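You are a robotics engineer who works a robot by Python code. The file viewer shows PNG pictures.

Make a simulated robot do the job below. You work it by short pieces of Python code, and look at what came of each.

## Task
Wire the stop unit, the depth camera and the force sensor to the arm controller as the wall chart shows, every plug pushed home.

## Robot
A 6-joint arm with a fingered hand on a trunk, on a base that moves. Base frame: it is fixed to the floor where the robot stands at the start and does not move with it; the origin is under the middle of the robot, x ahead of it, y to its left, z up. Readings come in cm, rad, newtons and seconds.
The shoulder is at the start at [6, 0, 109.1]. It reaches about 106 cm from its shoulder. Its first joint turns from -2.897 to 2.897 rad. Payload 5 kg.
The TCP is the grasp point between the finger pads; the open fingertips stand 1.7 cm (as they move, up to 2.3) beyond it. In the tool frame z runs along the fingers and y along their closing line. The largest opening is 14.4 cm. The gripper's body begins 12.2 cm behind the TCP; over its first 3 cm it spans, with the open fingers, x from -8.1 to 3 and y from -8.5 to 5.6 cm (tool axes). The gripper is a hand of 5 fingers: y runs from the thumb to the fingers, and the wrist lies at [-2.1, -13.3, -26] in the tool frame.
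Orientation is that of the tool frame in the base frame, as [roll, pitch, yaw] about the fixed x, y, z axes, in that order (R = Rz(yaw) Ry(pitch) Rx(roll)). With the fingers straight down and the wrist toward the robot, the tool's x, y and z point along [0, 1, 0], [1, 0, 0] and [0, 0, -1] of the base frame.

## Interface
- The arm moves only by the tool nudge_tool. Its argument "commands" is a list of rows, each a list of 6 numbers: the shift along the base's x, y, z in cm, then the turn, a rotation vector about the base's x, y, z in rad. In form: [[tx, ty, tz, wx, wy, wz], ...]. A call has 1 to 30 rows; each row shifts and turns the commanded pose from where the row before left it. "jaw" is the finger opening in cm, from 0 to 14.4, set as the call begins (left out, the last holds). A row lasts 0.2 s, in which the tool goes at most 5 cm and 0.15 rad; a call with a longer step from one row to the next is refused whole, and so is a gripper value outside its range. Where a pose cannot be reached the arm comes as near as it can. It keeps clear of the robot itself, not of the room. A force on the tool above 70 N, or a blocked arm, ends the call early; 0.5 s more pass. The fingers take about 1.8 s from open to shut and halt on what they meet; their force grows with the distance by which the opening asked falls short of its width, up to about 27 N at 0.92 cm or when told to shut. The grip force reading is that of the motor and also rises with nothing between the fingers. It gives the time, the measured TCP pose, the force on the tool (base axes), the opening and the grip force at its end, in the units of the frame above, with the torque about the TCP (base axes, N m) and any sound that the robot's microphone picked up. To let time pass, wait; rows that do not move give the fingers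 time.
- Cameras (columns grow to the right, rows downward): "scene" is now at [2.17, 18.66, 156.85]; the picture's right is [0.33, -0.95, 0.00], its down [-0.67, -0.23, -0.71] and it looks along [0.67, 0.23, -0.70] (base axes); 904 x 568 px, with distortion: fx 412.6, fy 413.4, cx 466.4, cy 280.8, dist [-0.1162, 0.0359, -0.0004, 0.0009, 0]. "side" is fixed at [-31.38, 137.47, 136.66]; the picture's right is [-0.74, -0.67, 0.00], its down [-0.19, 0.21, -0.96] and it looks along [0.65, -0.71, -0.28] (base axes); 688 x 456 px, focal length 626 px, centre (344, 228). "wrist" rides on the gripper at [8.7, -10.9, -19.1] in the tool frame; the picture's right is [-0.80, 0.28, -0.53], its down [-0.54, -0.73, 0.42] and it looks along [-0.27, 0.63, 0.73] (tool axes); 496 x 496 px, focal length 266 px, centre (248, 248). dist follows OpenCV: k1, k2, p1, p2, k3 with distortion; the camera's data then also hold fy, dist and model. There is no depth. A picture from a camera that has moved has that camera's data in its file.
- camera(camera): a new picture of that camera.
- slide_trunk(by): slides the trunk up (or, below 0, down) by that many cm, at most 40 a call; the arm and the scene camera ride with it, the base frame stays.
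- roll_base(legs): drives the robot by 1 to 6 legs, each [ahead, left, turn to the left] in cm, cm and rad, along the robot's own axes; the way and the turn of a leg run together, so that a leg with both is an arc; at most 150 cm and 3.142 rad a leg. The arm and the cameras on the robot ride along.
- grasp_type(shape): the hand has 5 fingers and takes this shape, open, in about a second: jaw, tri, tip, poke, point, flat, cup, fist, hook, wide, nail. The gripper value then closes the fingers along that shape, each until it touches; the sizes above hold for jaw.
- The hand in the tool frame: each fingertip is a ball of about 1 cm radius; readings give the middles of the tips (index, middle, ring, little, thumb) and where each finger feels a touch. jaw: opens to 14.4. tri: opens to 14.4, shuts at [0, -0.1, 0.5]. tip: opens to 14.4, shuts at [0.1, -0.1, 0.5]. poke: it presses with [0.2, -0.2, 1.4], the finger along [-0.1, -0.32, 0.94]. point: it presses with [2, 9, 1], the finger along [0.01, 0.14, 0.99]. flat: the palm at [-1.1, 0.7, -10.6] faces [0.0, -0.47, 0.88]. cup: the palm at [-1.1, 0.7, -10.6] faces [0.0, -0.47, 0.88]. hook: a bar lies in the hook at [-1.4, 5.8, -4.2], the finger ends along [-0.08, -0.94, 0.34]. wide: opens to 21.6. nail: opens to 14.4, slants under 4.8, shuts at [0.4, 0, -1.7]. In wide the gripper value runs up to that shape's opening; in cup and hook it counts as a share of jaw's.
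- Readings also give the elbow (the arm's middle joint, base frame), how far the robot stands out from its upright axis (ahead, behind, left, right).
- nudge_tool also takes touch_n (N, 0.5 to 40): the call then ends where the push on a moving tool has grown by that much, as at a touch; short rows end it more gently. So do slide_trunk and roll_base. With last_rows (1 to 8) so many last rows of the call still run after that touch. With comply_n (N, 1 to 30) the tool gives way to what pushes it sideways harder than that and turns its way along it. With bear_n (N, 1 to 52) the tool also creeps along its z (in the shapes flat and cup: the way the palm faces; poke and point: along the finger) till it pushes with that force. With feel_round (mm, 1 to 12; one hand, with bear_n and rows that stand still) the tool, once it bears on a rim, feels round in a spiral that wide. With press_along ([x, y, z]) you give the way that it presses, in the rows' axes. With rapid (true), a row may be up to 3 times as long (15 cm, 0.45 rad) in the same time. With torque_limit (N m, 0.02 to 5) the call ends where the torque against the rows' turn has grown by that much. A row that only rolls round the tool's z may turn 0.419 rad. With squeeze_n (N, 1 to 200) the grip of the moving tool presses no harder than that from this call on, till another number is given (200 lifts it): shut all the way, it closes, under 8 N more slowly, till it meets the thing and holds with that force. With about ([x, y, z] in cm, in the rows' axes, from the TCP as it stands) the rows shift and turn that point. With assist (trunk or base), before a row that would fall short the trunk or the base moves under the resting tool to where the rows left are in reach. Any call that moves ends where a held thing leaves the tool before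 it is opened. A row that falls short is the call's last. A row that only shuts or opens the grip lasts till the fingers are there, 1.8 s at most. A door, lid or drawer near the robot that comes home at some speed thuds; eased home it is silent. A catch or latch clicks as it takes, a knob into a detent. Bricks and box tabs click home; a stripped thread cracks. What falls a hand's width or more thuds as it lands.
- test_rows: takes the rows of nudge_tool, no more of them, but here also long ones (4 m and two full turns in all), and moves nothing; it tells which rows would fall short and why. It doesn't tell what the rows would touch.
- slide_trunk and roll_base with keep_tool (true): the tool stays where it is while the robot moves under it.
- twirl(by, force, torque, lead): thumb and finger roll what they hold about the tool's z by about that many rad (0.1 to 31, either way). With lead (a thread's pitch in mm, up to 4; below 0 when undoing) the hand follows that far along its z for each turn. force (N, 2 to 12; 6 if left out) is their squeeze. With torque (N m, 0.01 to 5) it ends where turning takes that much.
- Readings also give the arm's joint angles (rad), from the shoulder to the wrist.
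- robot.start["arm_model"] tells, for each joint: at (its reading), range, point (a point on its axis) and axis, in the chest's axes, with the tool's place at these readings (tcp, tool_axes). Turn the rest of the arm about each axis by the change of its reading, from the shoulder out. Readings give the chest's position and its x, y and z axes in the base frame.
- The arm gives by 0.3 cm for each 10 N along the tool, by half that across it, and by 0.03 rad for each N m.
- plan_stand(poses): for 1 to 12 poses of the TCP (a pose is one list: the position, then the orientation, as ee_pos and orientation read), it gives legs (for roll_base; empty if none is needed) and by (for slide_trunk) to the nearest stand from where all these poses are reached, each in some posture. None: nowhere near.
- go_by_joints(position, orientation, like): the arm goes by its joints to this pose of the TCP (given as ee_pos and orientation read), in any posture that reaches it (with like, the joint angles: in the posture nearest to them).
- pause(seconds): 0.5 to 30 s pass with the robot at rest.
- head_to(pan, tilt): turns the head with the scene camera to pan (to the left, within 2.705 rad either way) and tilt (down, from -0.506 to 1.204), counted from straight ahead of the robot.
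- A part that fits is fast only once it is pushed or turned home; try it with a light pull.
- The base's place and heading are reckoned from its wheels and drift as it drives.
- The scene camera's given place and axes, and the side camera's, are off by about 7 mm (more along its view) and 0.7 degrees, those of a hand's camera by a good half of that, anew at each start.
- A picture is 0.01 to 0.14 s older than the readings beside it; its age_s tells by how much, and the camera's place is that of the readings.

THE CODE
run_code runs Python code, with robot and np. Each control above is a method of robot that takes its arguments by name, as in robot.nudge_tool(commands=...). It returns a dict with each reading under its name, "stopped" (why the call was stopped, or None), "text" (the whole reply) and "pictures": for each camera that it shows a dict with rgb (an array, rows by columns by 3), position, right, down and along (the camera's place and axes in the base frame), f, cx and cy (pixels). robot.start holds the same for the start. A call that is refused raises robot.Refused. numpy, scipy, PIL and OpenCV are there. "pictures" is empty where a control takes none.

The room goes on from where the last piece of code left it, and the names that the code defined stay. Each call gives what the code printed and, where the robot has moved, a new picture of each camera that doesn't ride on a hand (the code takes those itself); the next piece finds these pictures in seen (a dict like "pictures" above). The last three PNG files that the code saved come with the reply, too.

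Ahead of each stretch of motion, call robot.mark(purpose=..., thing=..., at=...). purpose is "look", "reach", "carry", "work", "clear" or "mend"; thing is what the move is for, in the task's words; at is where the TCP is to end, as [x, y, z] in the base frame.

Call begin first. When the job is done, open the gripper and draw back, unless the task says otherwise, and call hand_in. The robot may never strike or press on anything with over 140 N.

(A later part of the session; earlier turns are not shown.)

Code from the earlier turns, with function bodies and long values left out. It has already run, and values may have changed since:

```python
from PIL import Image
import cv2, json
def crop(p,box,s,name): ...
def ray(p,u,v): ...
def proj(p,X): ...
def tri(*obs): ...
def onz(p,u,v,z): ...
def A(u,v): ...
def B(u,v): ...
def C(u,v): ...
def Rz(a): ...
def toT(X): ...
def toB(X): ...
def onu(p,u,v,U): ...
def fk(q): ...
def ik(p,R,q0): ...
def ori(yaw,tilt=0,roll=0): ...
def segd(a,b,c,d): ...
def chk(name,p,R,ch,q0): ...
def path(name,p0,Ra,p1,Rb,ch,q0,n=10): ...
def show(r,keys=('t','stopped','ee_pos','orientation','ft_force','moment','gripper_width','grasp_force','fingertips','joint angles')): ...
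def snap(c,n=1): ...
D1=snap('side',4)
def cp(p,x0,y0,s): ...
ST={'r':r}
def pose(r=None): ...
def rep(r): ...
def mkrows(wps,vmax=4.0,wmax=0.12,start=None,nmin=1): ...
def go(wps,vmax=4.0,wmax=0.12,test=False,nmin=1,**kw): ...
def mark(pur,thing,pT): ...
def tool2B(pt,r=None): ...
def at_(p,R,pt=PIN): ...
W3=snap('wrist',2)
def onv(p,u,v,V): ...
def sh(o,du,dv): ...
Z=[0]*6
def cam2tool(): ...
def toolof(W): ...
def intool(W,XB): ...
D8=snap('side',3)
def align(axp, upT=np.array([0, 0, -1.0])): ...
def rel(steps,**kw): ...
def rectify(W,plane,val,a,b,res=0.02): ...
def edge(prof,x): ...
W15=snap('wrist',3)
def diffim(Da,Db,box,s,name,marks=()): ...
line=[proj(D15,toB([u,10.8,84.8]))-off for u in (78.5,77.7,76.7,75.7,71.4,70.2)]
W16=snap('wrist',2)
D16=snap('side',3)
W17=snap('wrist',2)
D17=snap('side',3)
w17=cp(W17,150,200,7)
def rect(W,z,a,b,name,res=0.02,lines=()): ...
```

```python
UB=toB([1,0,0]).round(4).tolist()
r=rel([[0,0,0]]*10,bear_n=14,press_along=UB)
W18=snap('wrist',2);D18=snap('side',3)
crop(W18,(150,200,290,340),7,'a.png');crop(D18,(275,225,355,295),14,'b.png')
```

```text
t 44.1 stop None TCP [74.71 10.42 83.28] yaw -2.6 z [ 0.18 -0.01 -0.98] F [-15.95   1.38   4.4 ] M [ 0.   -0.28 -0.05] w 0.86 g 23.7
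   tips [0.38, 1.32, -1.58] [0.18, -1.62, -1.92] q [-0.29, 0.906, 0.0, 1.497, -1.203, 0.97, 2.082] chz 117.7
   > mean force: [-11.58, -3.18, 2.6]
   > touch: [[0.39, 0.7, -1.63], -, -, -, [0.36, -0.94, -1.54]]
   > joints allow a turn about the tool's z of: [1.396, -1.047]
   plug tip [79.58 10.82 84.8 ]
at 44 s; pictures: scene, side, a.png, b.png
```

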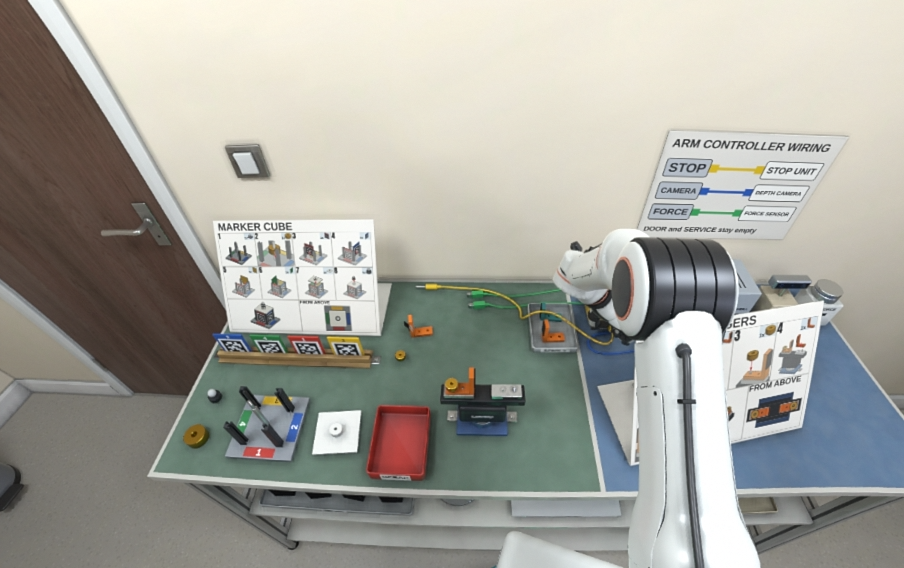

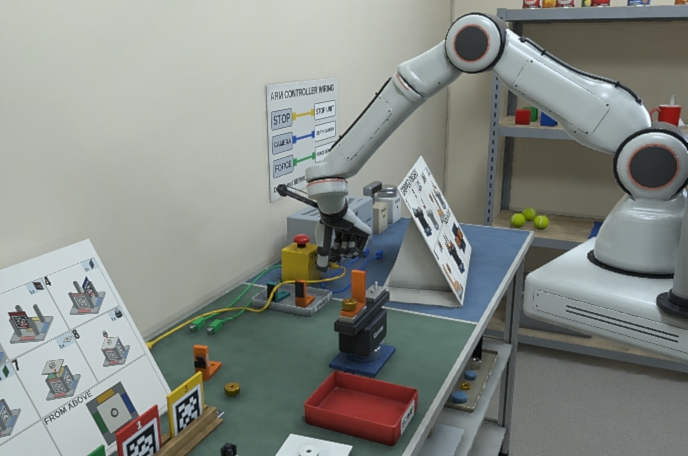

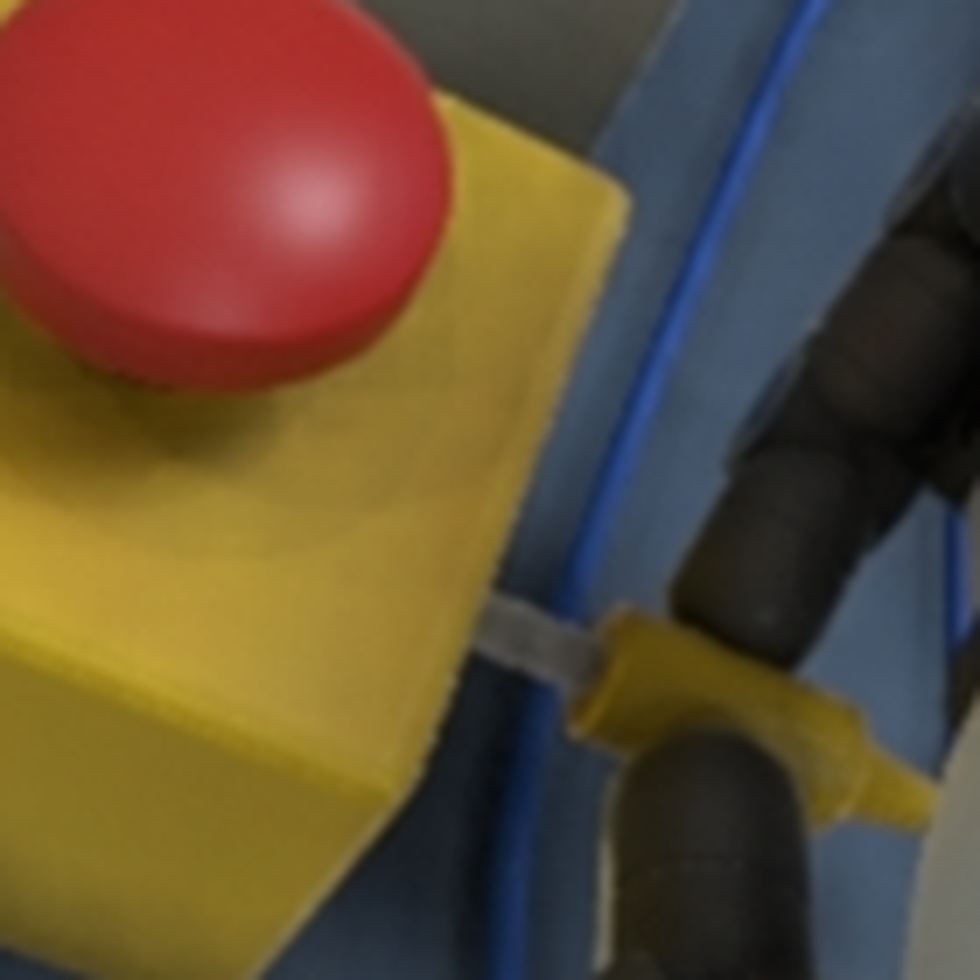

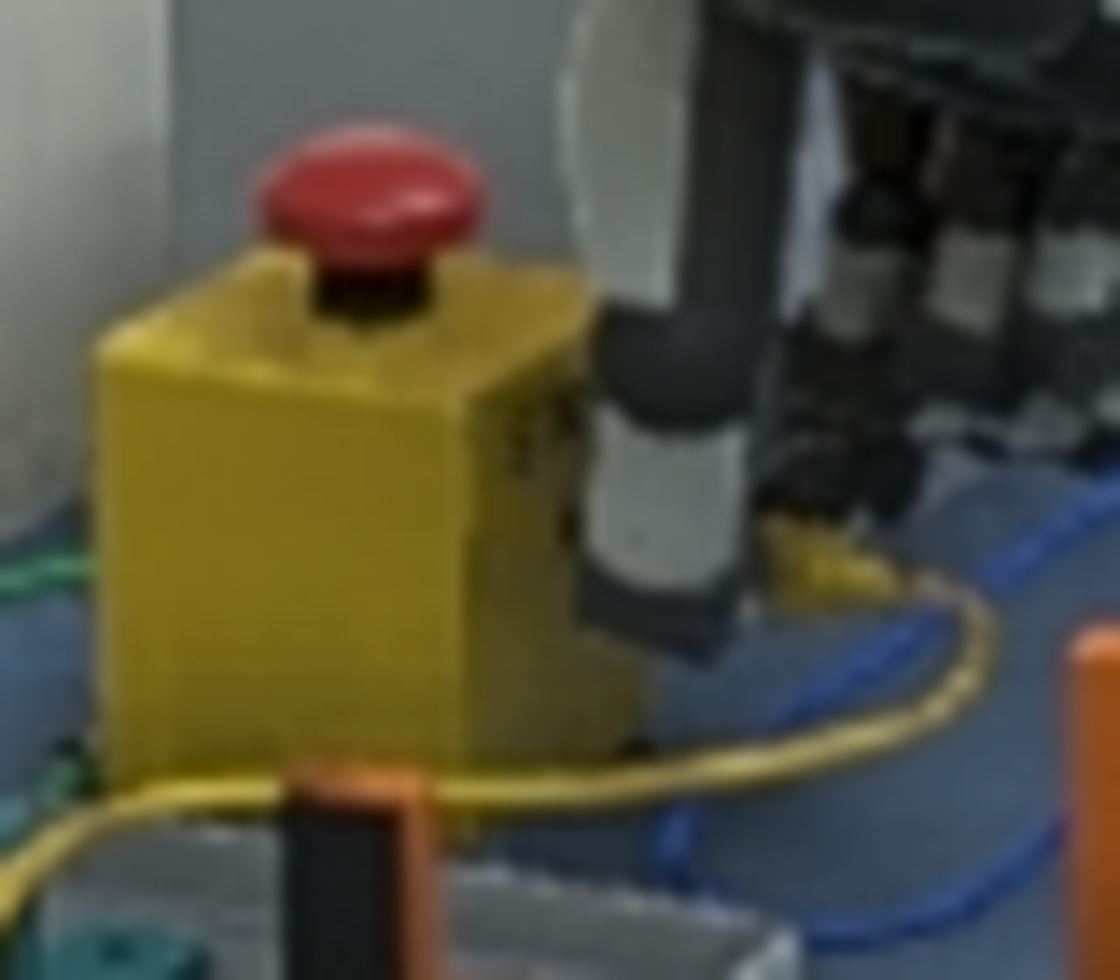

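```python
def mf(r): return toT(r['mean force']) if 'mean force' in r else toT(r['ft_force'])
r=rel([[0,.03,.15],[0,0,0],[0,0,0],[0,0,0]]);print(mf(r))
```

```text
t 45.0 stop None TCP [74.98 10.46 83.53] yaw -2.4 z [ 0.18 -0.   -0.98] F [-9.18  1.5   2.4 ] M [-0.03 -0.14  0.  ] w 0.85 g 24.0
   tips [0.5, 1.3, -1.61] [0.3, -1.71, -1.81] q [-0.291, 0.906, 0.0, 1.491, -1.201, 0.972, 2.073] chz 117.57
   > mean force: [-8.34, -2.06, 1.62]
   > touch: [[0.4, 0.68, -1.5], -, -, -, [0.3, -0.81, -1.58]]
   > joints allow a turn about the tool's z of: [1.396, -1.047]
   plug tip [79.85 10.87 85.05]
[-8.57  0.61  1.62]
at 45 s; pictures: scene, side
```

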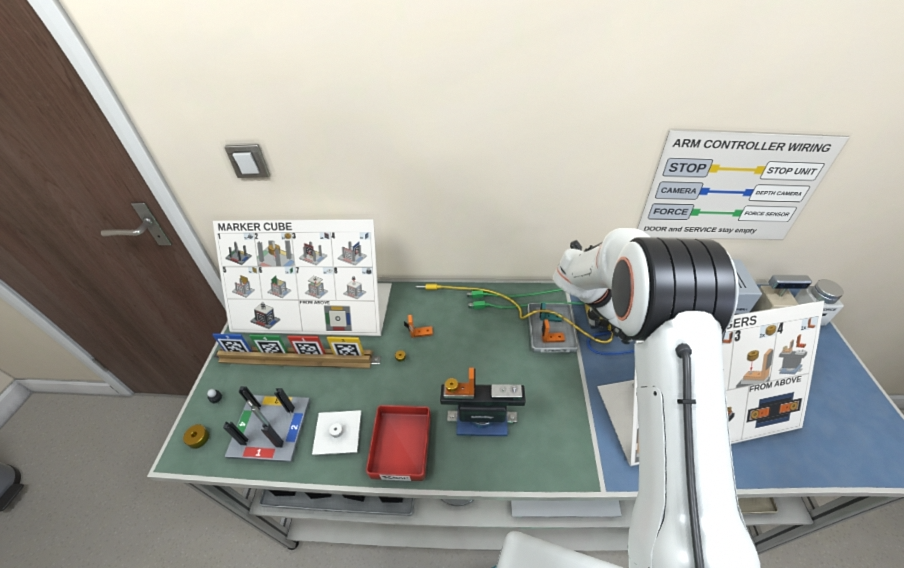

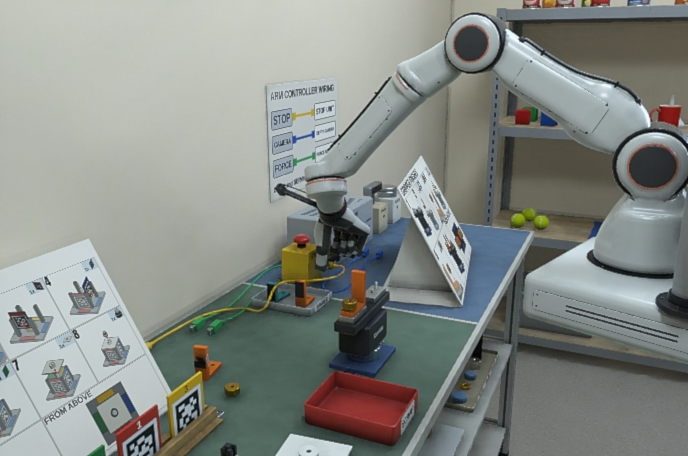

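```python
r=rel([[0.05,.01,.04],[0.05,.01,.04]]+[[0,0,0]]*12,bear_n=15,press_along=UB);print(mf(r))
W19=snap('wrist',2);D19=snap('side',3)
crop(W19,(150,200,290,340),7,'a.png');crop(D19,(275,225,355,295),14,'b.png')
```

```text
t 48.1 stop None TCP [75.55 10.62 83.57] yaw -2.5 z [ 0.18 -0.   -0.98] F [-13.76   0.67   0.8 ] M [-0.   -0.2  -0.06] w 0.87 g 24.1
   tips [0.5, 1.3, -1.61] [0.3, -1.71, -1.81] q [-0.293, 0.92, 0.0, 1.461, -1.192, 0.988, 2.054] chz 117.57
   > mean force: [-12.86, -3.0, 1.67]
   > touch: [[0.4, 0.57, -1.53], -, -, -, [0.28, -0.89, -1.52]]
   > joints allow a turn about the tool's z of: [1.222, -1.047]
   plug tip [80.42 11.03 85.09]
[-13.16   1.11   1.67]
at 48 s; pictures: scene, side, a.png, b.png
```

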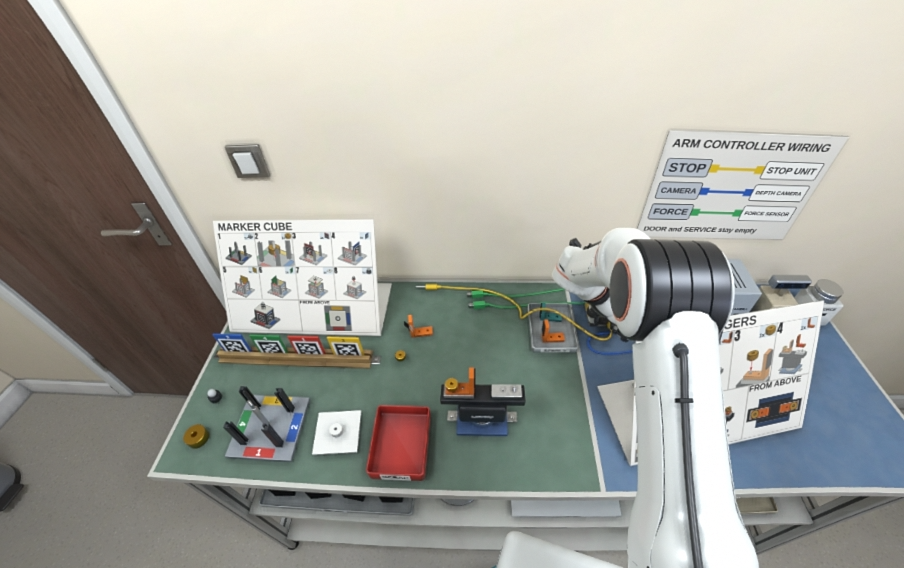

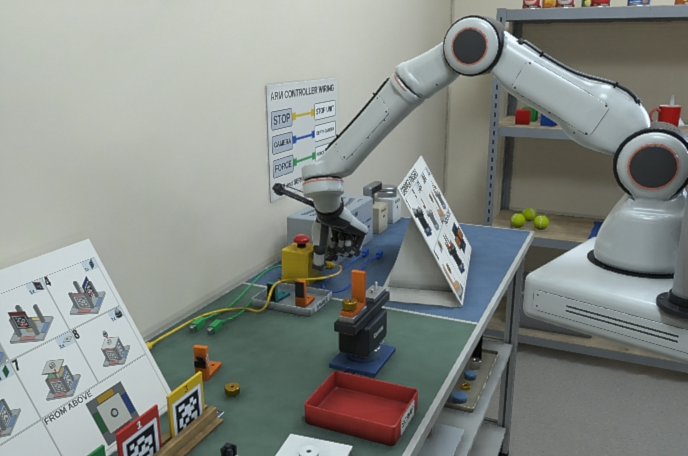

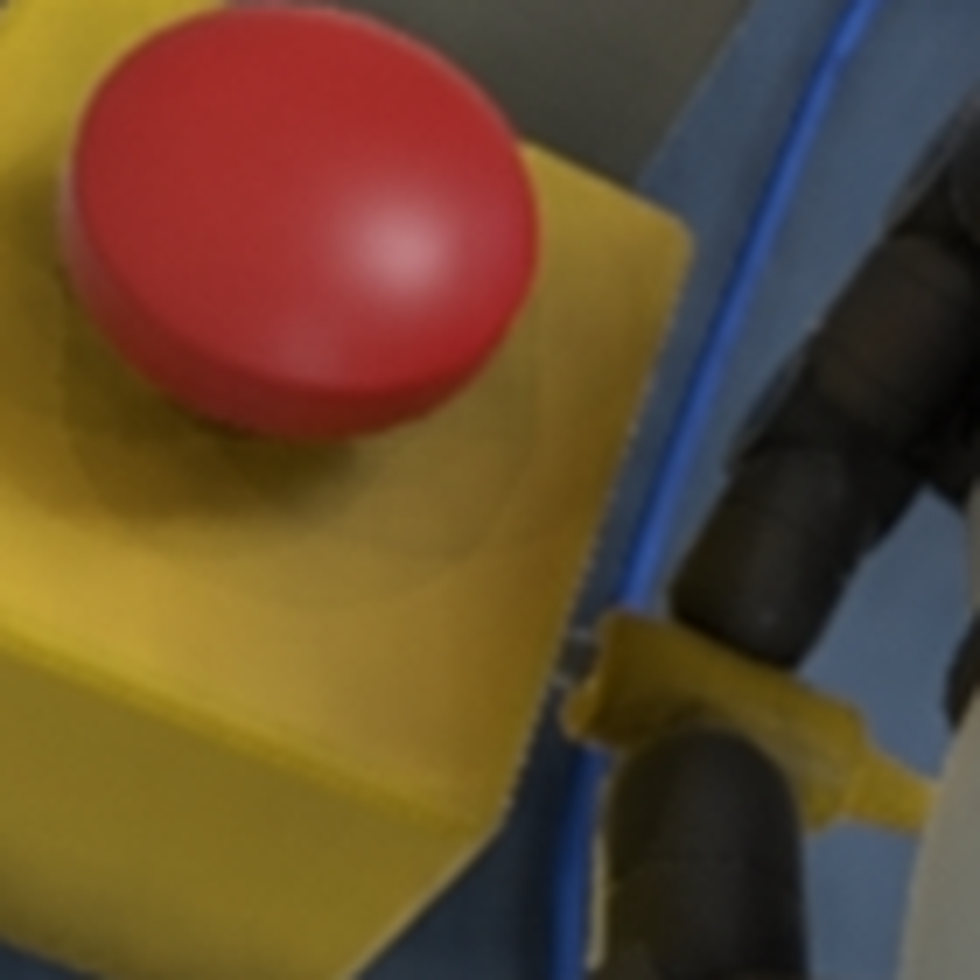

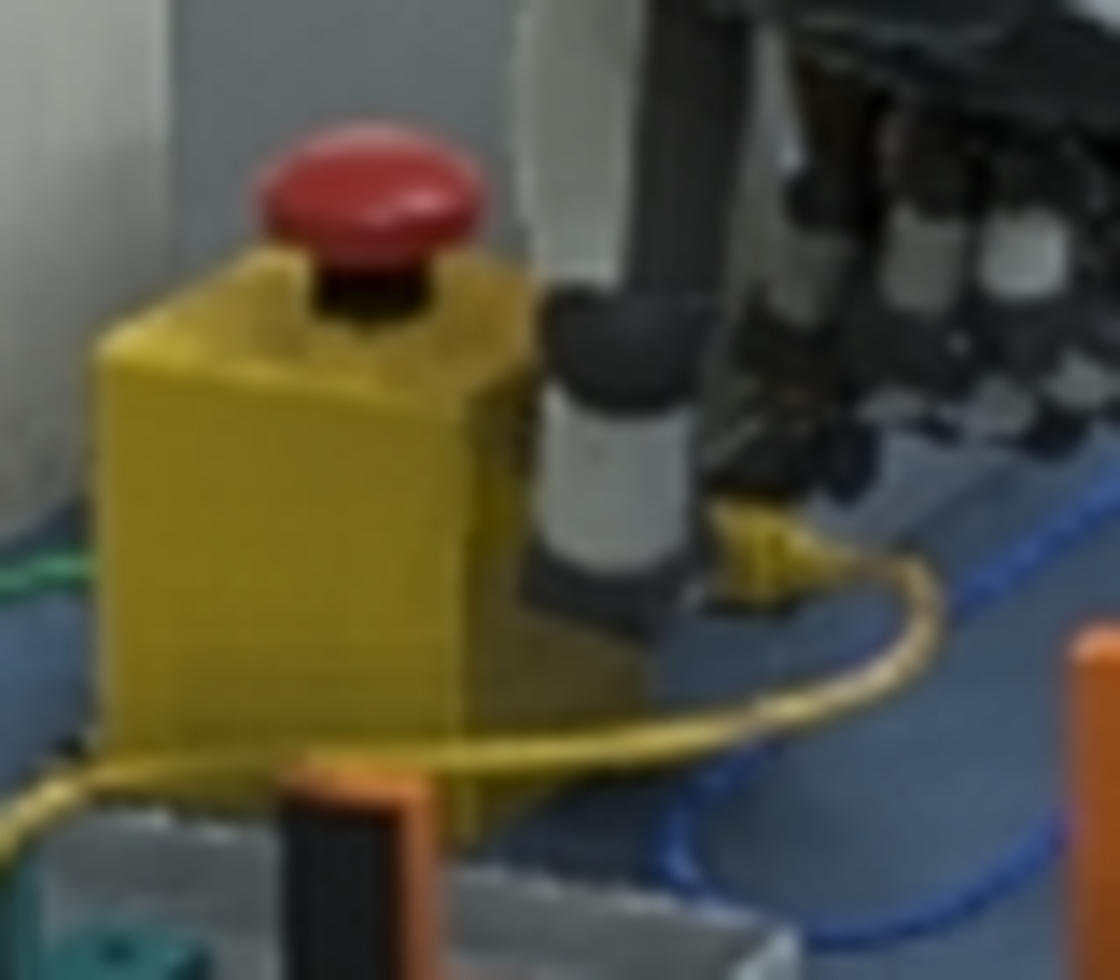

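```python
r=rel([[0.05,.01,.02],[0.05,.01,.02]]+[[0,0,0]]*10,bear_n=21,press_along=UB);print(mf(r))
W20=snap('wrist',2);D20=snap('side',3)
crop(W20,(150,200,290,340),7,'a.png');crop(D20,(275,225,355,295),14,'b.png')
```

```text
t 50.9 stop None TCP [76.88 10.58 83.63] yaw -2.9 z [ 0.18 -0.   -0.98] F [-18.22   0.85   3.9 ] M [ 0.   -0.25 -0.09] w 0.82 g 23.8
   tips [0.5, 1.3, -1.61] [-0.04, -1.59, -1.91] q [-0.293, 0.951, 0.0, 1.396, -1.176, 1.012, 2.016] chz 117.67
   > mean force: [-15.08, -3.78, 2.52]
   > touch: [[0.35, 0.73, -1.52], -, -, -, [-0.02, -0.96, -1.61]]
   > joints allow a turn about the tool's z of: [1.047, -1.047]
   > heard: snap
   plug tip [81.75 10.95 85.15]
[-15.51   1.05   2.52]
at 51 s; pictures: scene, side, a.png, b.png
```

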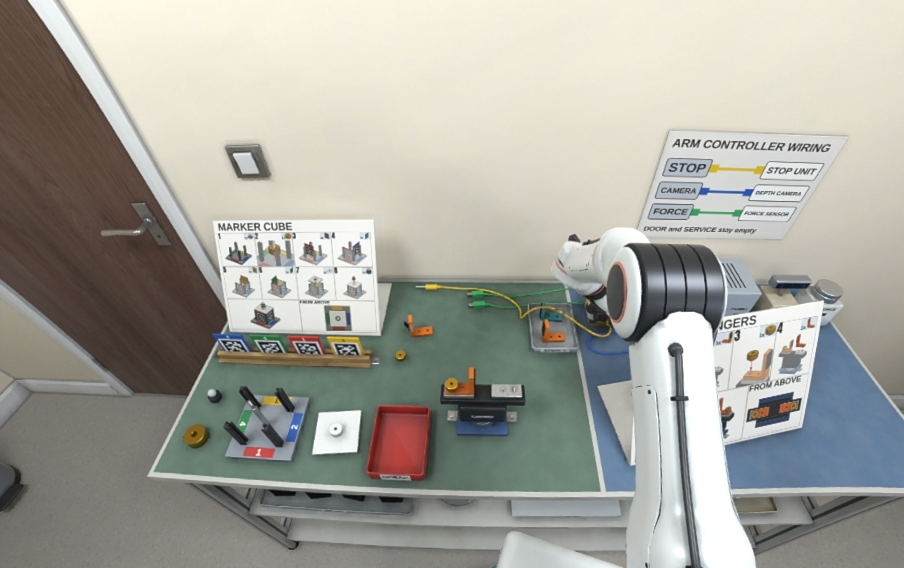

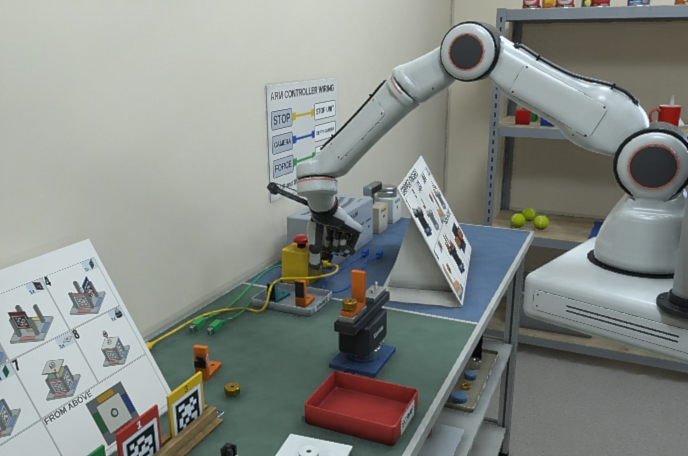

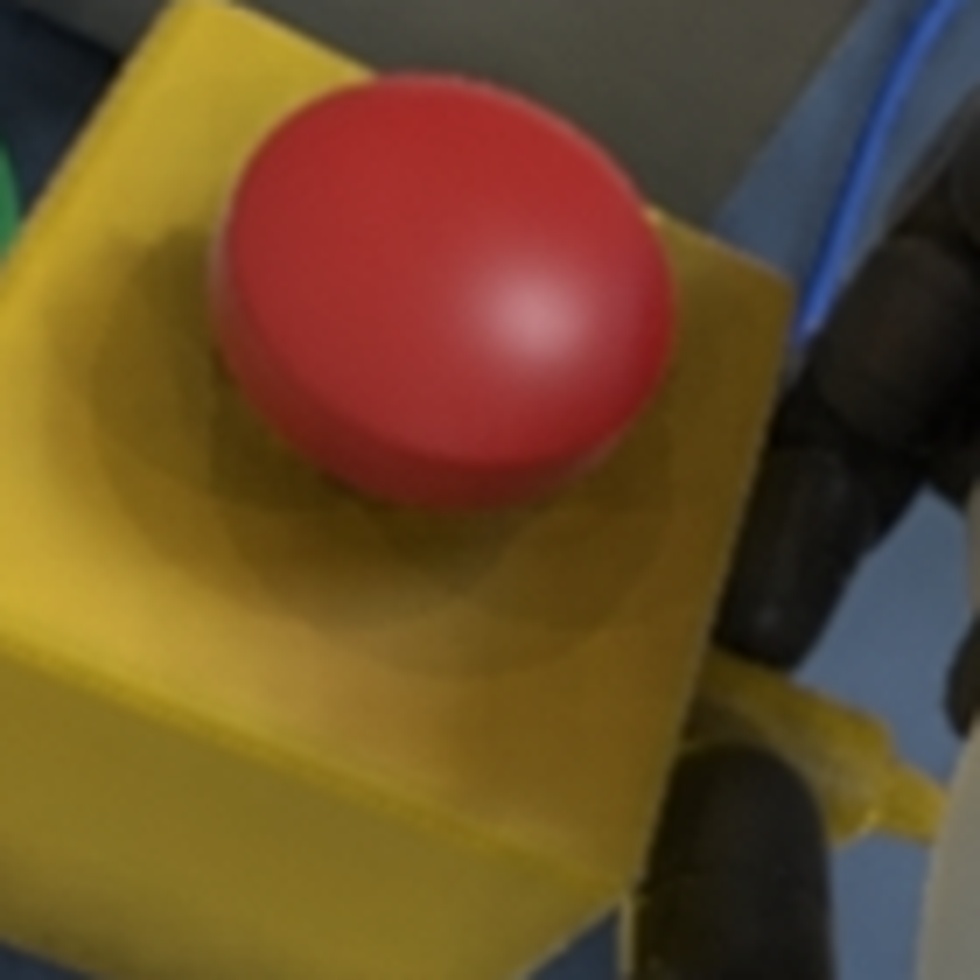

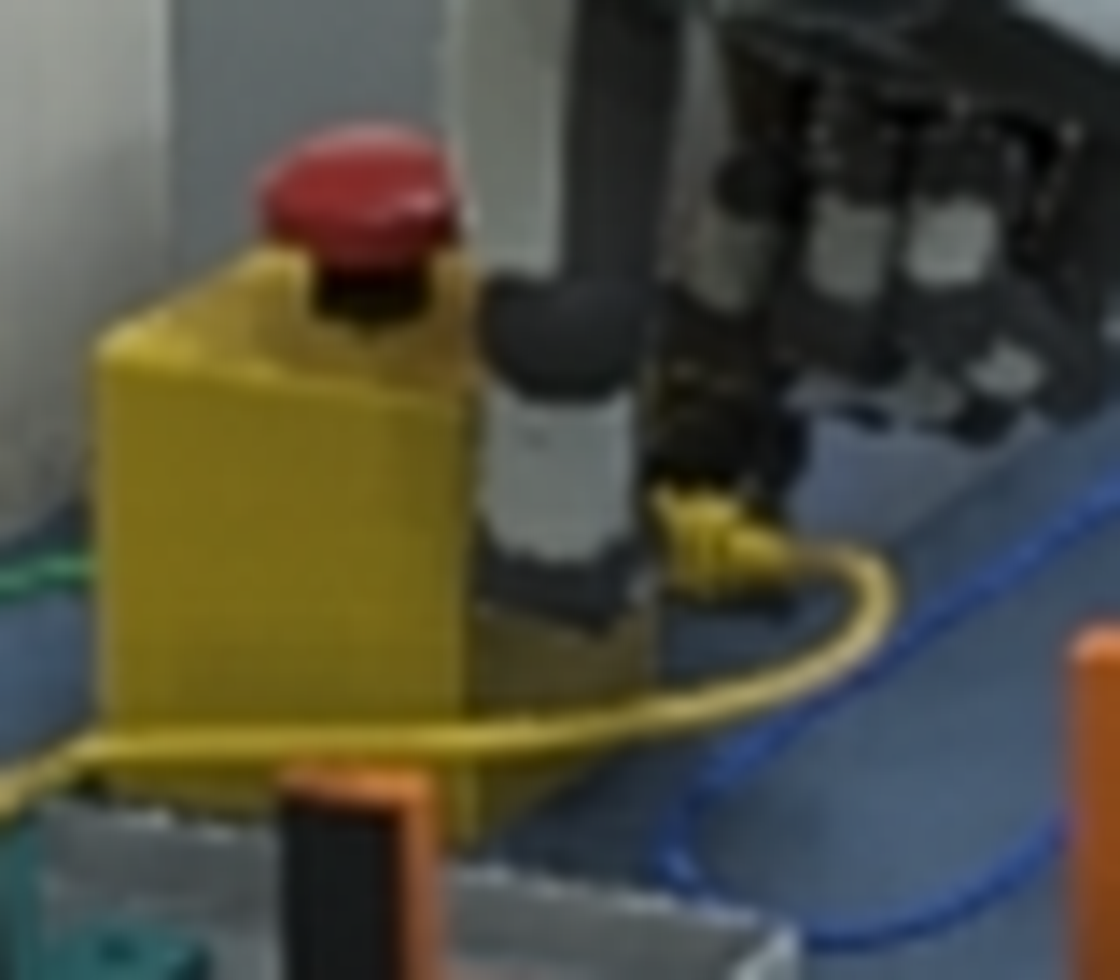

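```python
w20=cp(W20,150,200,7);print('rear',toT(onz(*w20(868,795),84.85)))
NB=(-np.array(UB)).tolist()
r=rel([[-.12,0,0],[-.12,0,0]]+[[0,0,0]]*5,bear_n=4,press_along=NB);print(mf(r))
W21=snap('wrist',2);S21=snap('scene',3)
Image.fromarray(np.concatenate([rect(W,84.85,(71,80),(8,14),None,.013,[10.9]) for W in (W20,W21)],1)).save('a.png')
crop(S21,(400,270,640,370),6,'b.png');crop(W21,(0,0,496,496),2,'c.png')
```

```text
rear [74.74 10.82 84.85]
t 52.5 stop None TCP [76.41 10.55 83.73] yaw -2.1 z [ 0.18 -0.   -0.98] F [ 5.18  0.42 -0.1 ] M [ 0.02  0.06 -0.02] w 0.71 g 24.1
   tips [0.5, 1.3, -1.61] [0.27, -1.6, -1.75] q [-0.293, 0.93, 0.0, 1.433, -1.185, 0.995, 2.03] chz 117.57
   > mean force: [5.95, 1.92, -0.1]
   > touch: [[0.49, 0.53, -1.47], -, -, -, [0.32, -0.91, -1.52]]
   > joints allow a turn about the tool's z of: [1.222, -1.047]
   plug tip [81.28 11.   85.25]
[ 6.25 -0.01 -0.1 ]
at 53 s; pictures: scene, side, a.png, b.png, c.png
```

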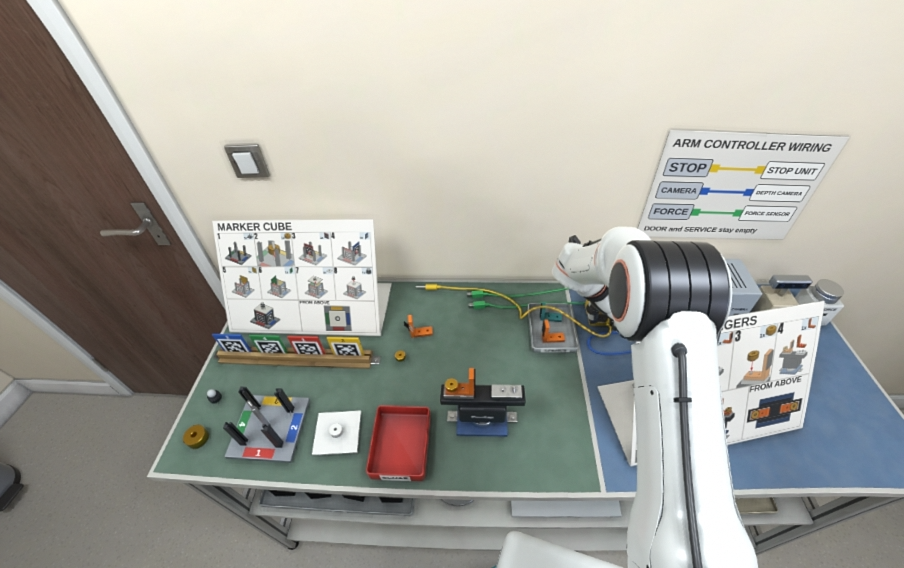

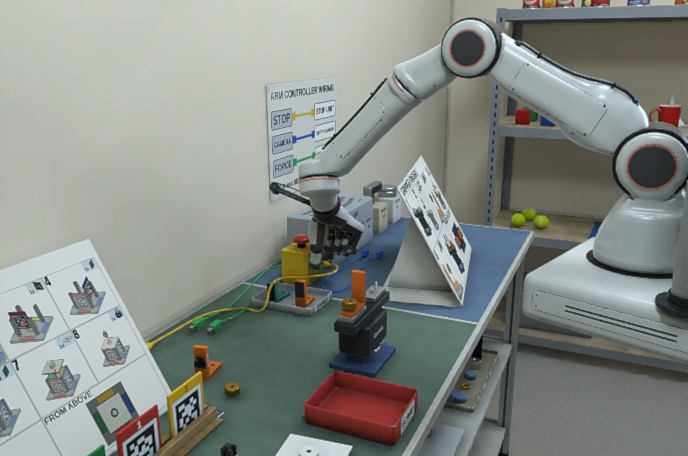

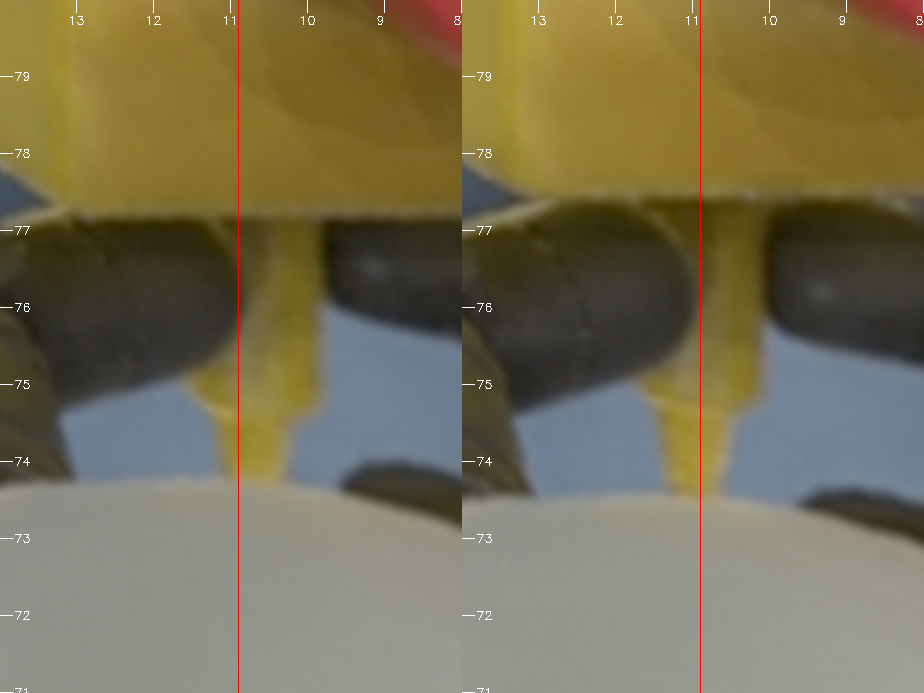

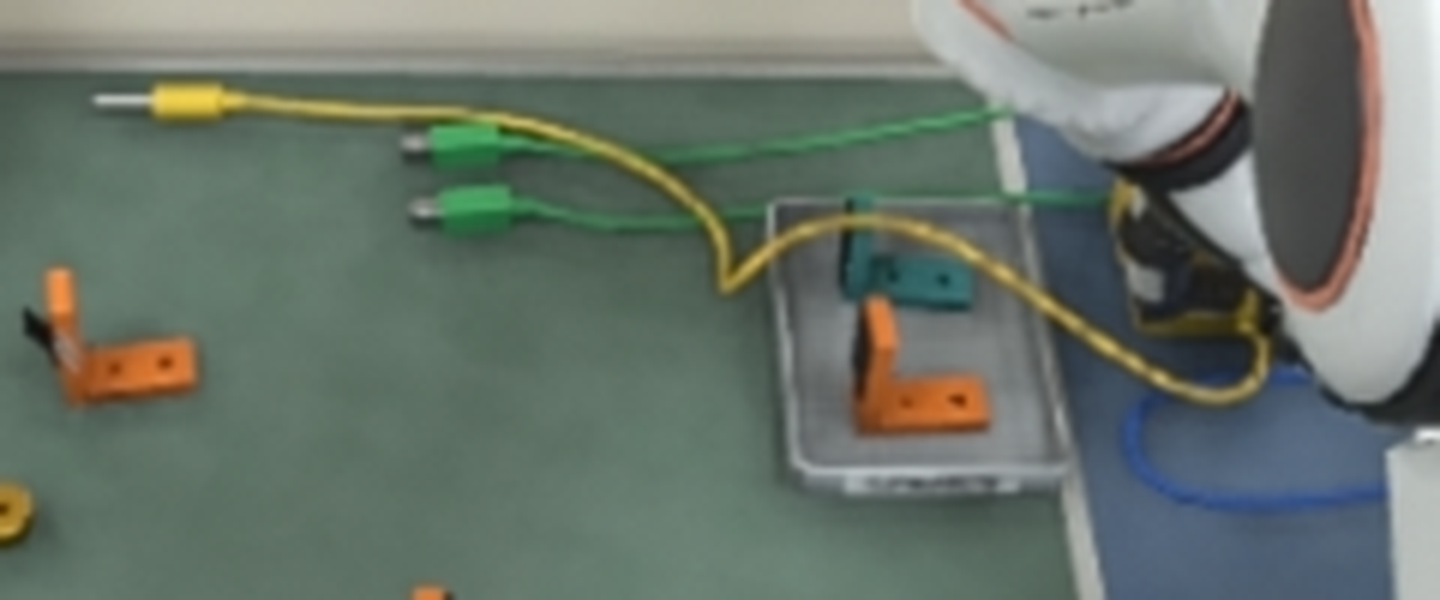

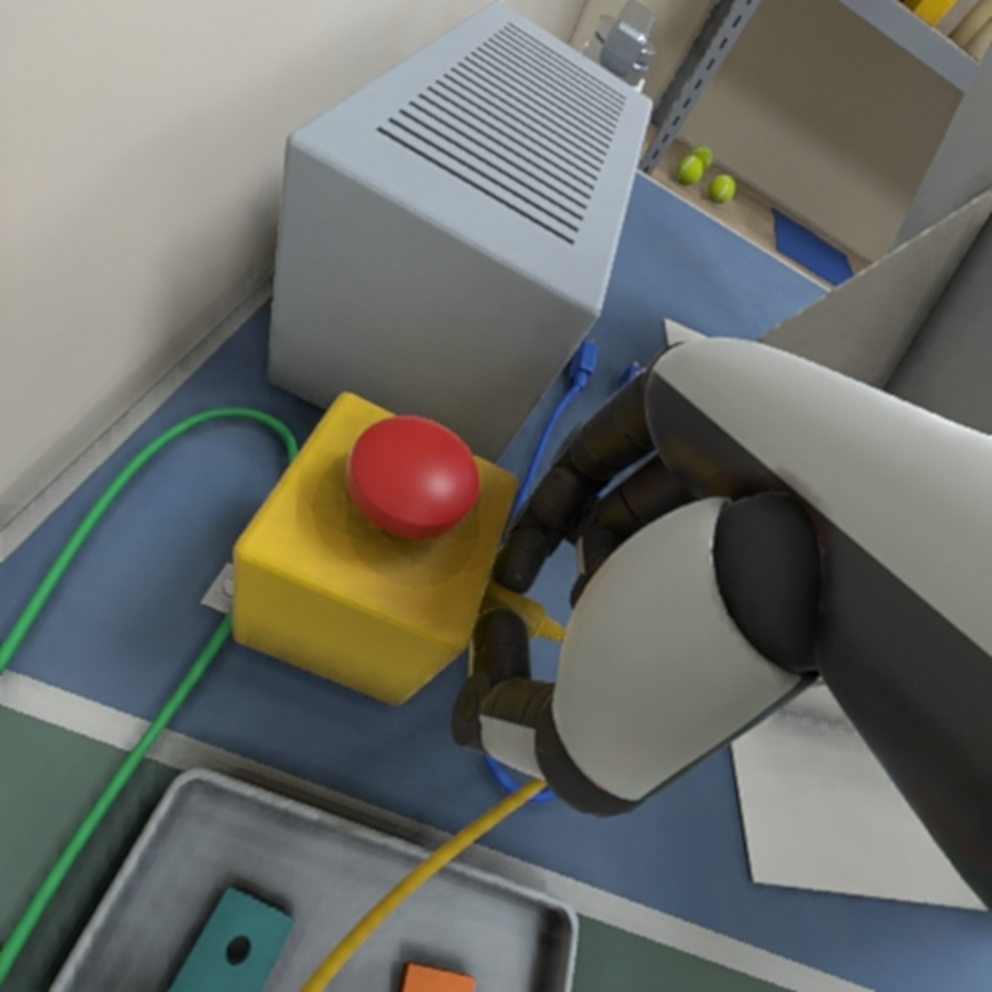

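```python
s21=cp(S21,400,270,6)
OFFS=np.array([-1.45,1.6,0])
for k,o in {'tip':s21(93,101),'f':s21(153,101),'r':s21(222,101),'rimfront':s21(190,72),'rimback':s21(190,62),'wall':s21(190,45)}.items(): print(k,toT(onz(*o,80.7 if k in('tip','f','r') else 80))+OFFS)
im=rect(W3,80.04,(86,99),(55,68),'a.png',.015)
crop(D8,(120,290,220,370),10,'b.png')
```

```text
tip [91.43 61.75 80.7 ]
f [91.47 58.87 80.7 ]
r [91.51 55.56 80.7 ]
rimfront [94.15 57.33 80.  ]
rimback [94.84 57.38 80.  ]
wall [96.03 57.47 80.  ]
at 53 s; pictures: a.png, b.png
```

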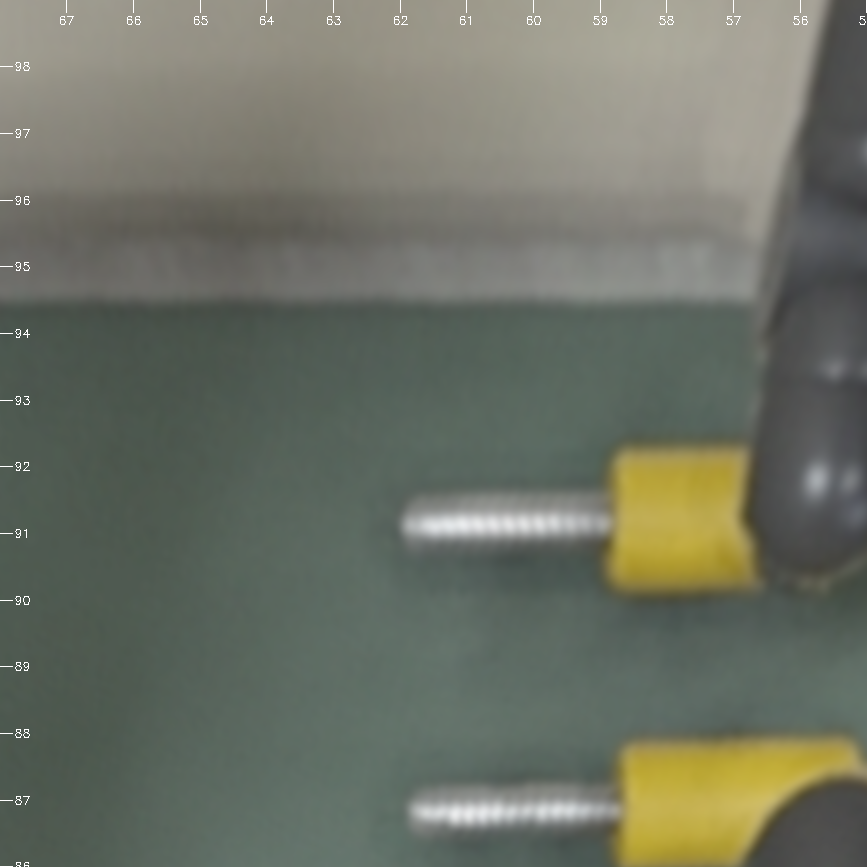

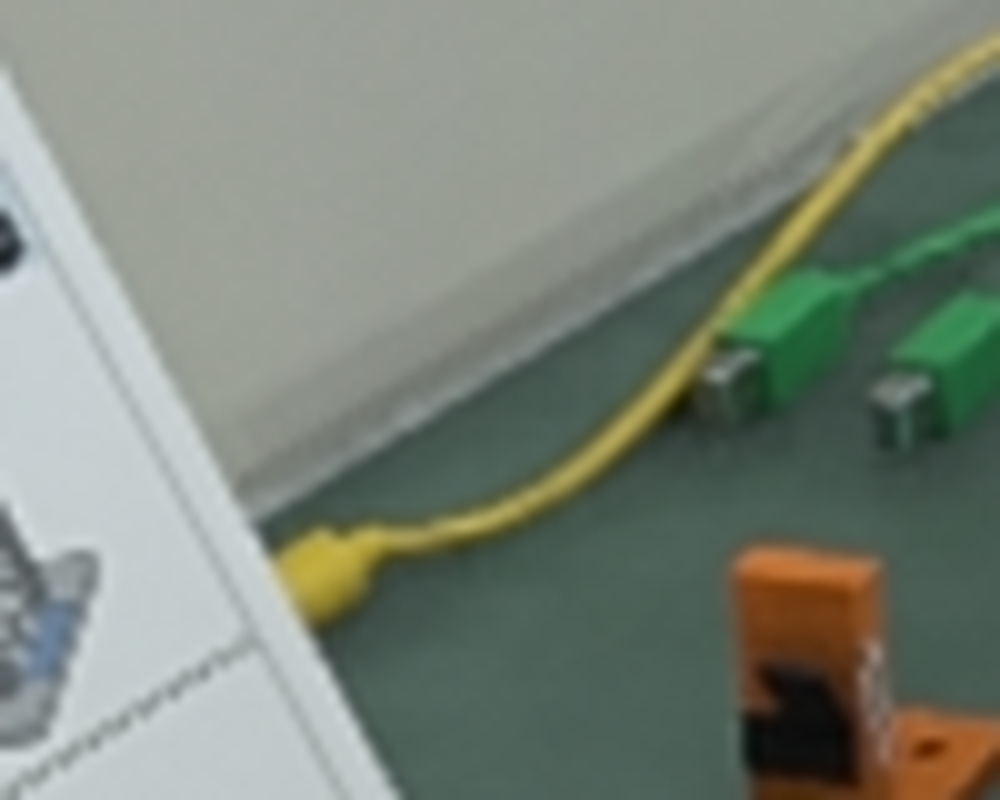

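```python
p,R=pose()
mark('clear','yellow plug in the stop unit',p+[-2,0,8])
r=rel([[.05,0,0],[0,0,0]],jaw=3.4,squeeze_n=200)
Rt=ori(np.pi/2,8)
mark('reach','second yellow plug',[87,57,81.5])
go([(p+[-0.8,0,4],R),(p+[-1,2,11],ori(np.radians(5),10)),([79,36,98],ori(np.radians(48),8)),([85,57,88],Rt)],vmax=4,wmax=.13)
r=rep(robot.grasp_type(shape='tip'))
W22=snap('wrist',2);D22=snap('side',3)
crop(W22,(0,0,496,496),2,'a.png');crop(D22,(110,190,260,370),6,'b.png')
```

```text
t 54.4 stop None TCP [76.4  10.57 83.62] yaw -2.2 z [ 0.18 -0.   -0.98] F [ 0.19 -0.38  0.9 ] M [0.01 0.02 0.03] w 3.46 g 0.0
   tips [0.33, 2.76, -1.53] [0.16, -2.86, -1.79] q [-0.293, 0.932, 0.0, 1.433, -1.185, 0.995, 2.033] chz 117.57
   > joints allow a turn about the tool's z of: [1.222, -1.047]
   plug tip [81.27 11.   85.13]
t 58.5 stop None TCP [84.95 57.08 87.95] yaw 90.2 z [-0.01  0.13 -0.99] F [ 0.19 -0.38 -0.3 ] M [ 0.03 -0.02 -0.01] w 3.46 g 0.1
   tips [0.33, 2.76, -1.53] [0.16, -2.86, -1.79] q [-0.702, 1.021, 0.0, 1.126, -0.449, 0.428, 0.593] chz 117.41
   > joints allow a turn about the tool's z of: [0.873, 0.0]
t 59.4 stop None TCP [84.97 57.06 87.93] yaw 90.1 z [-0.01  0.13 -0.99] F [-0.89  0.18 -0.2 ] M [-0.03 -0.    0.01] w 13.22 g 0.1
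   tips [0.01, 8.04, 0.42] [0.03, -8.13, 0.3] q [-0.702, 1.021, 0.0, 1.126, -0.449, 0.428, 0.595] chz 117.42
at 59 s; pictures: scene, side, a.png, b.png
```

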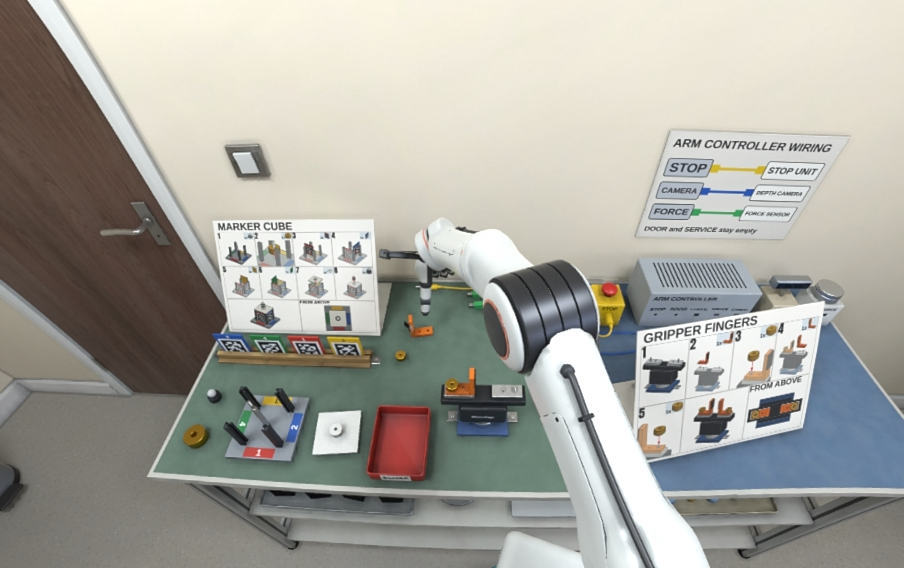

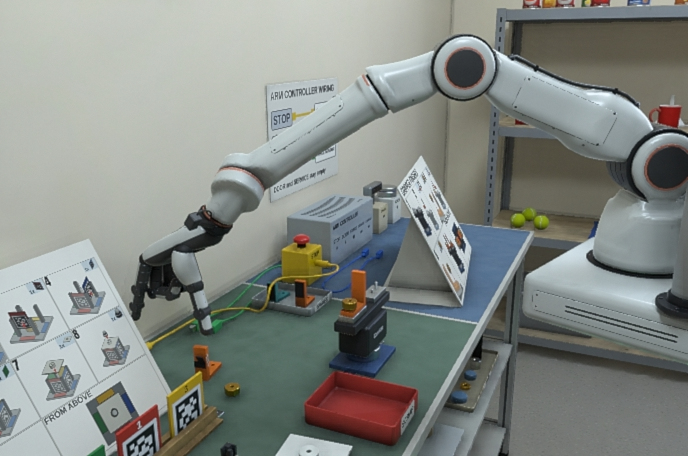

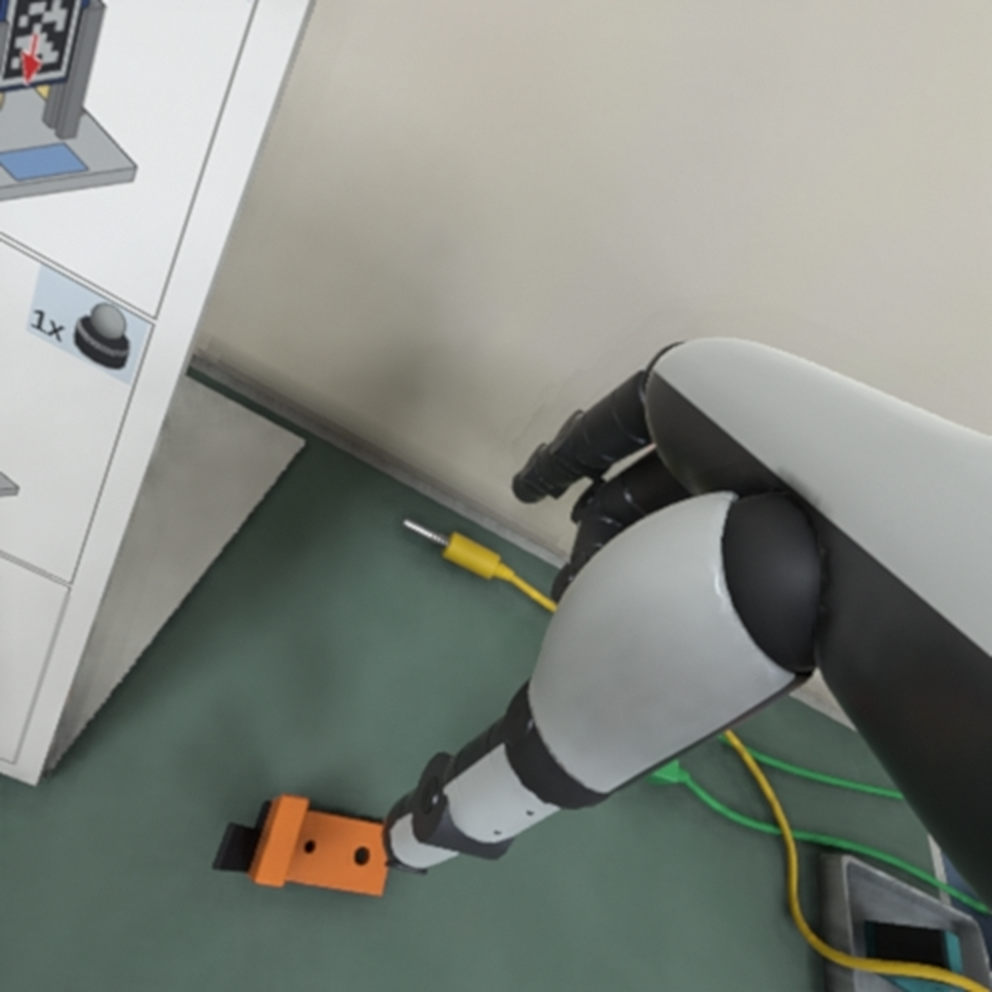

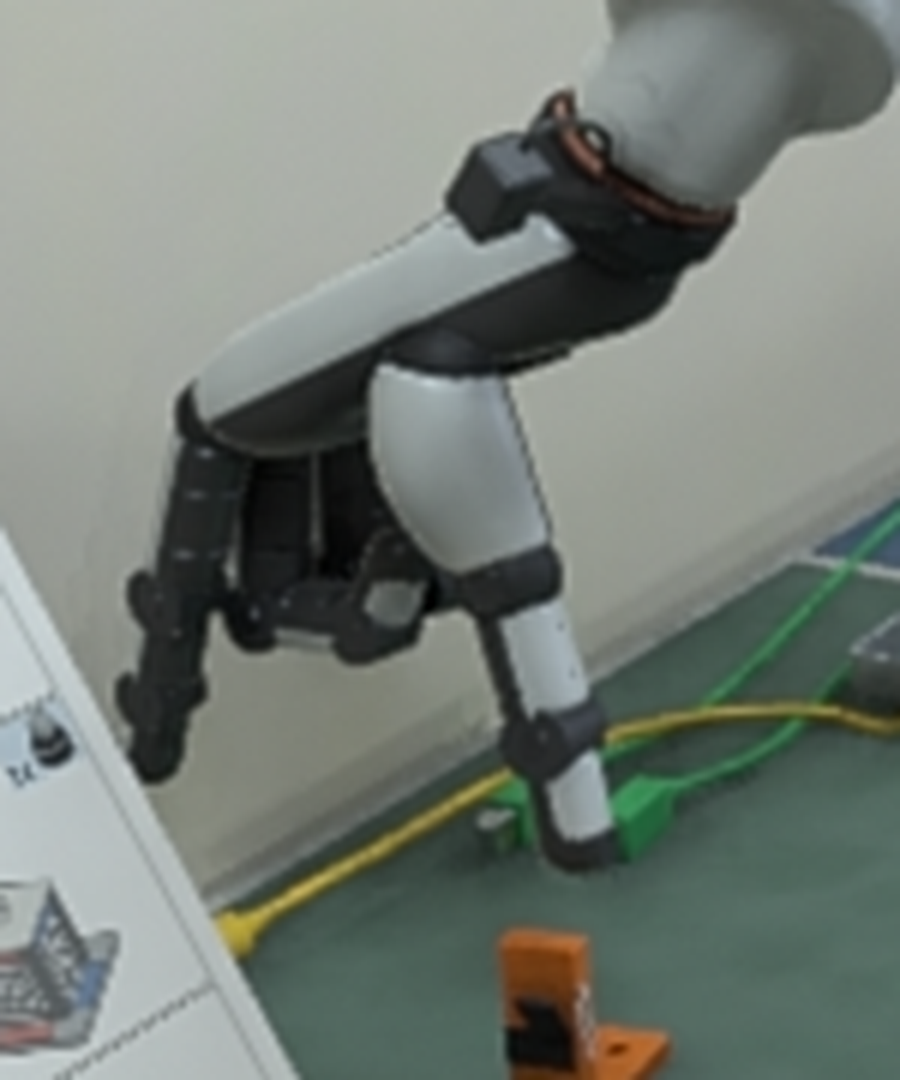

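```python
rect(W22,80.87,(84,97),(50,64),'a.png',.015)
p,R=pose()
go([([86.2,56.9,84.3],Rt)],vmax=1.2,jaw=11.0,nmin=4)
print(toT(tool2B(ST['r']['fingertips'][0])),toT(tool2B(ST['r']['fingertips'][4])))
W23=snap('wrist',2);D23=snap('side',3)
rect(W23,80.87,(74,97),(48,66),'c.png',.02);crop(D23,(110,250,230,380),8,'b.png')
```

```text
t 61.0 stop None TCP [86.06 56.84 84.31] yaw 90.1 z [-0.    0.14 -0.99] F [-0.92 -0.23  0.  ] M [-0.02 -0.02  0.01] w 10.88 g 0.0
   tips [0.07, 6.56, 0.56] [-0.01, -6.62, 0.42] q [-0.691, 1.114, 0.0, 1.051, -0.433, 0.396, 0.592] chz 117.42
   > joints allow a turn about the tool's z of: [0.698, 0.0]
[92.62 57.01 83.76] [79.44 56.87 83.9 ]
at 61 s; pictures: scene, side, a.png, c.png, b.png
```

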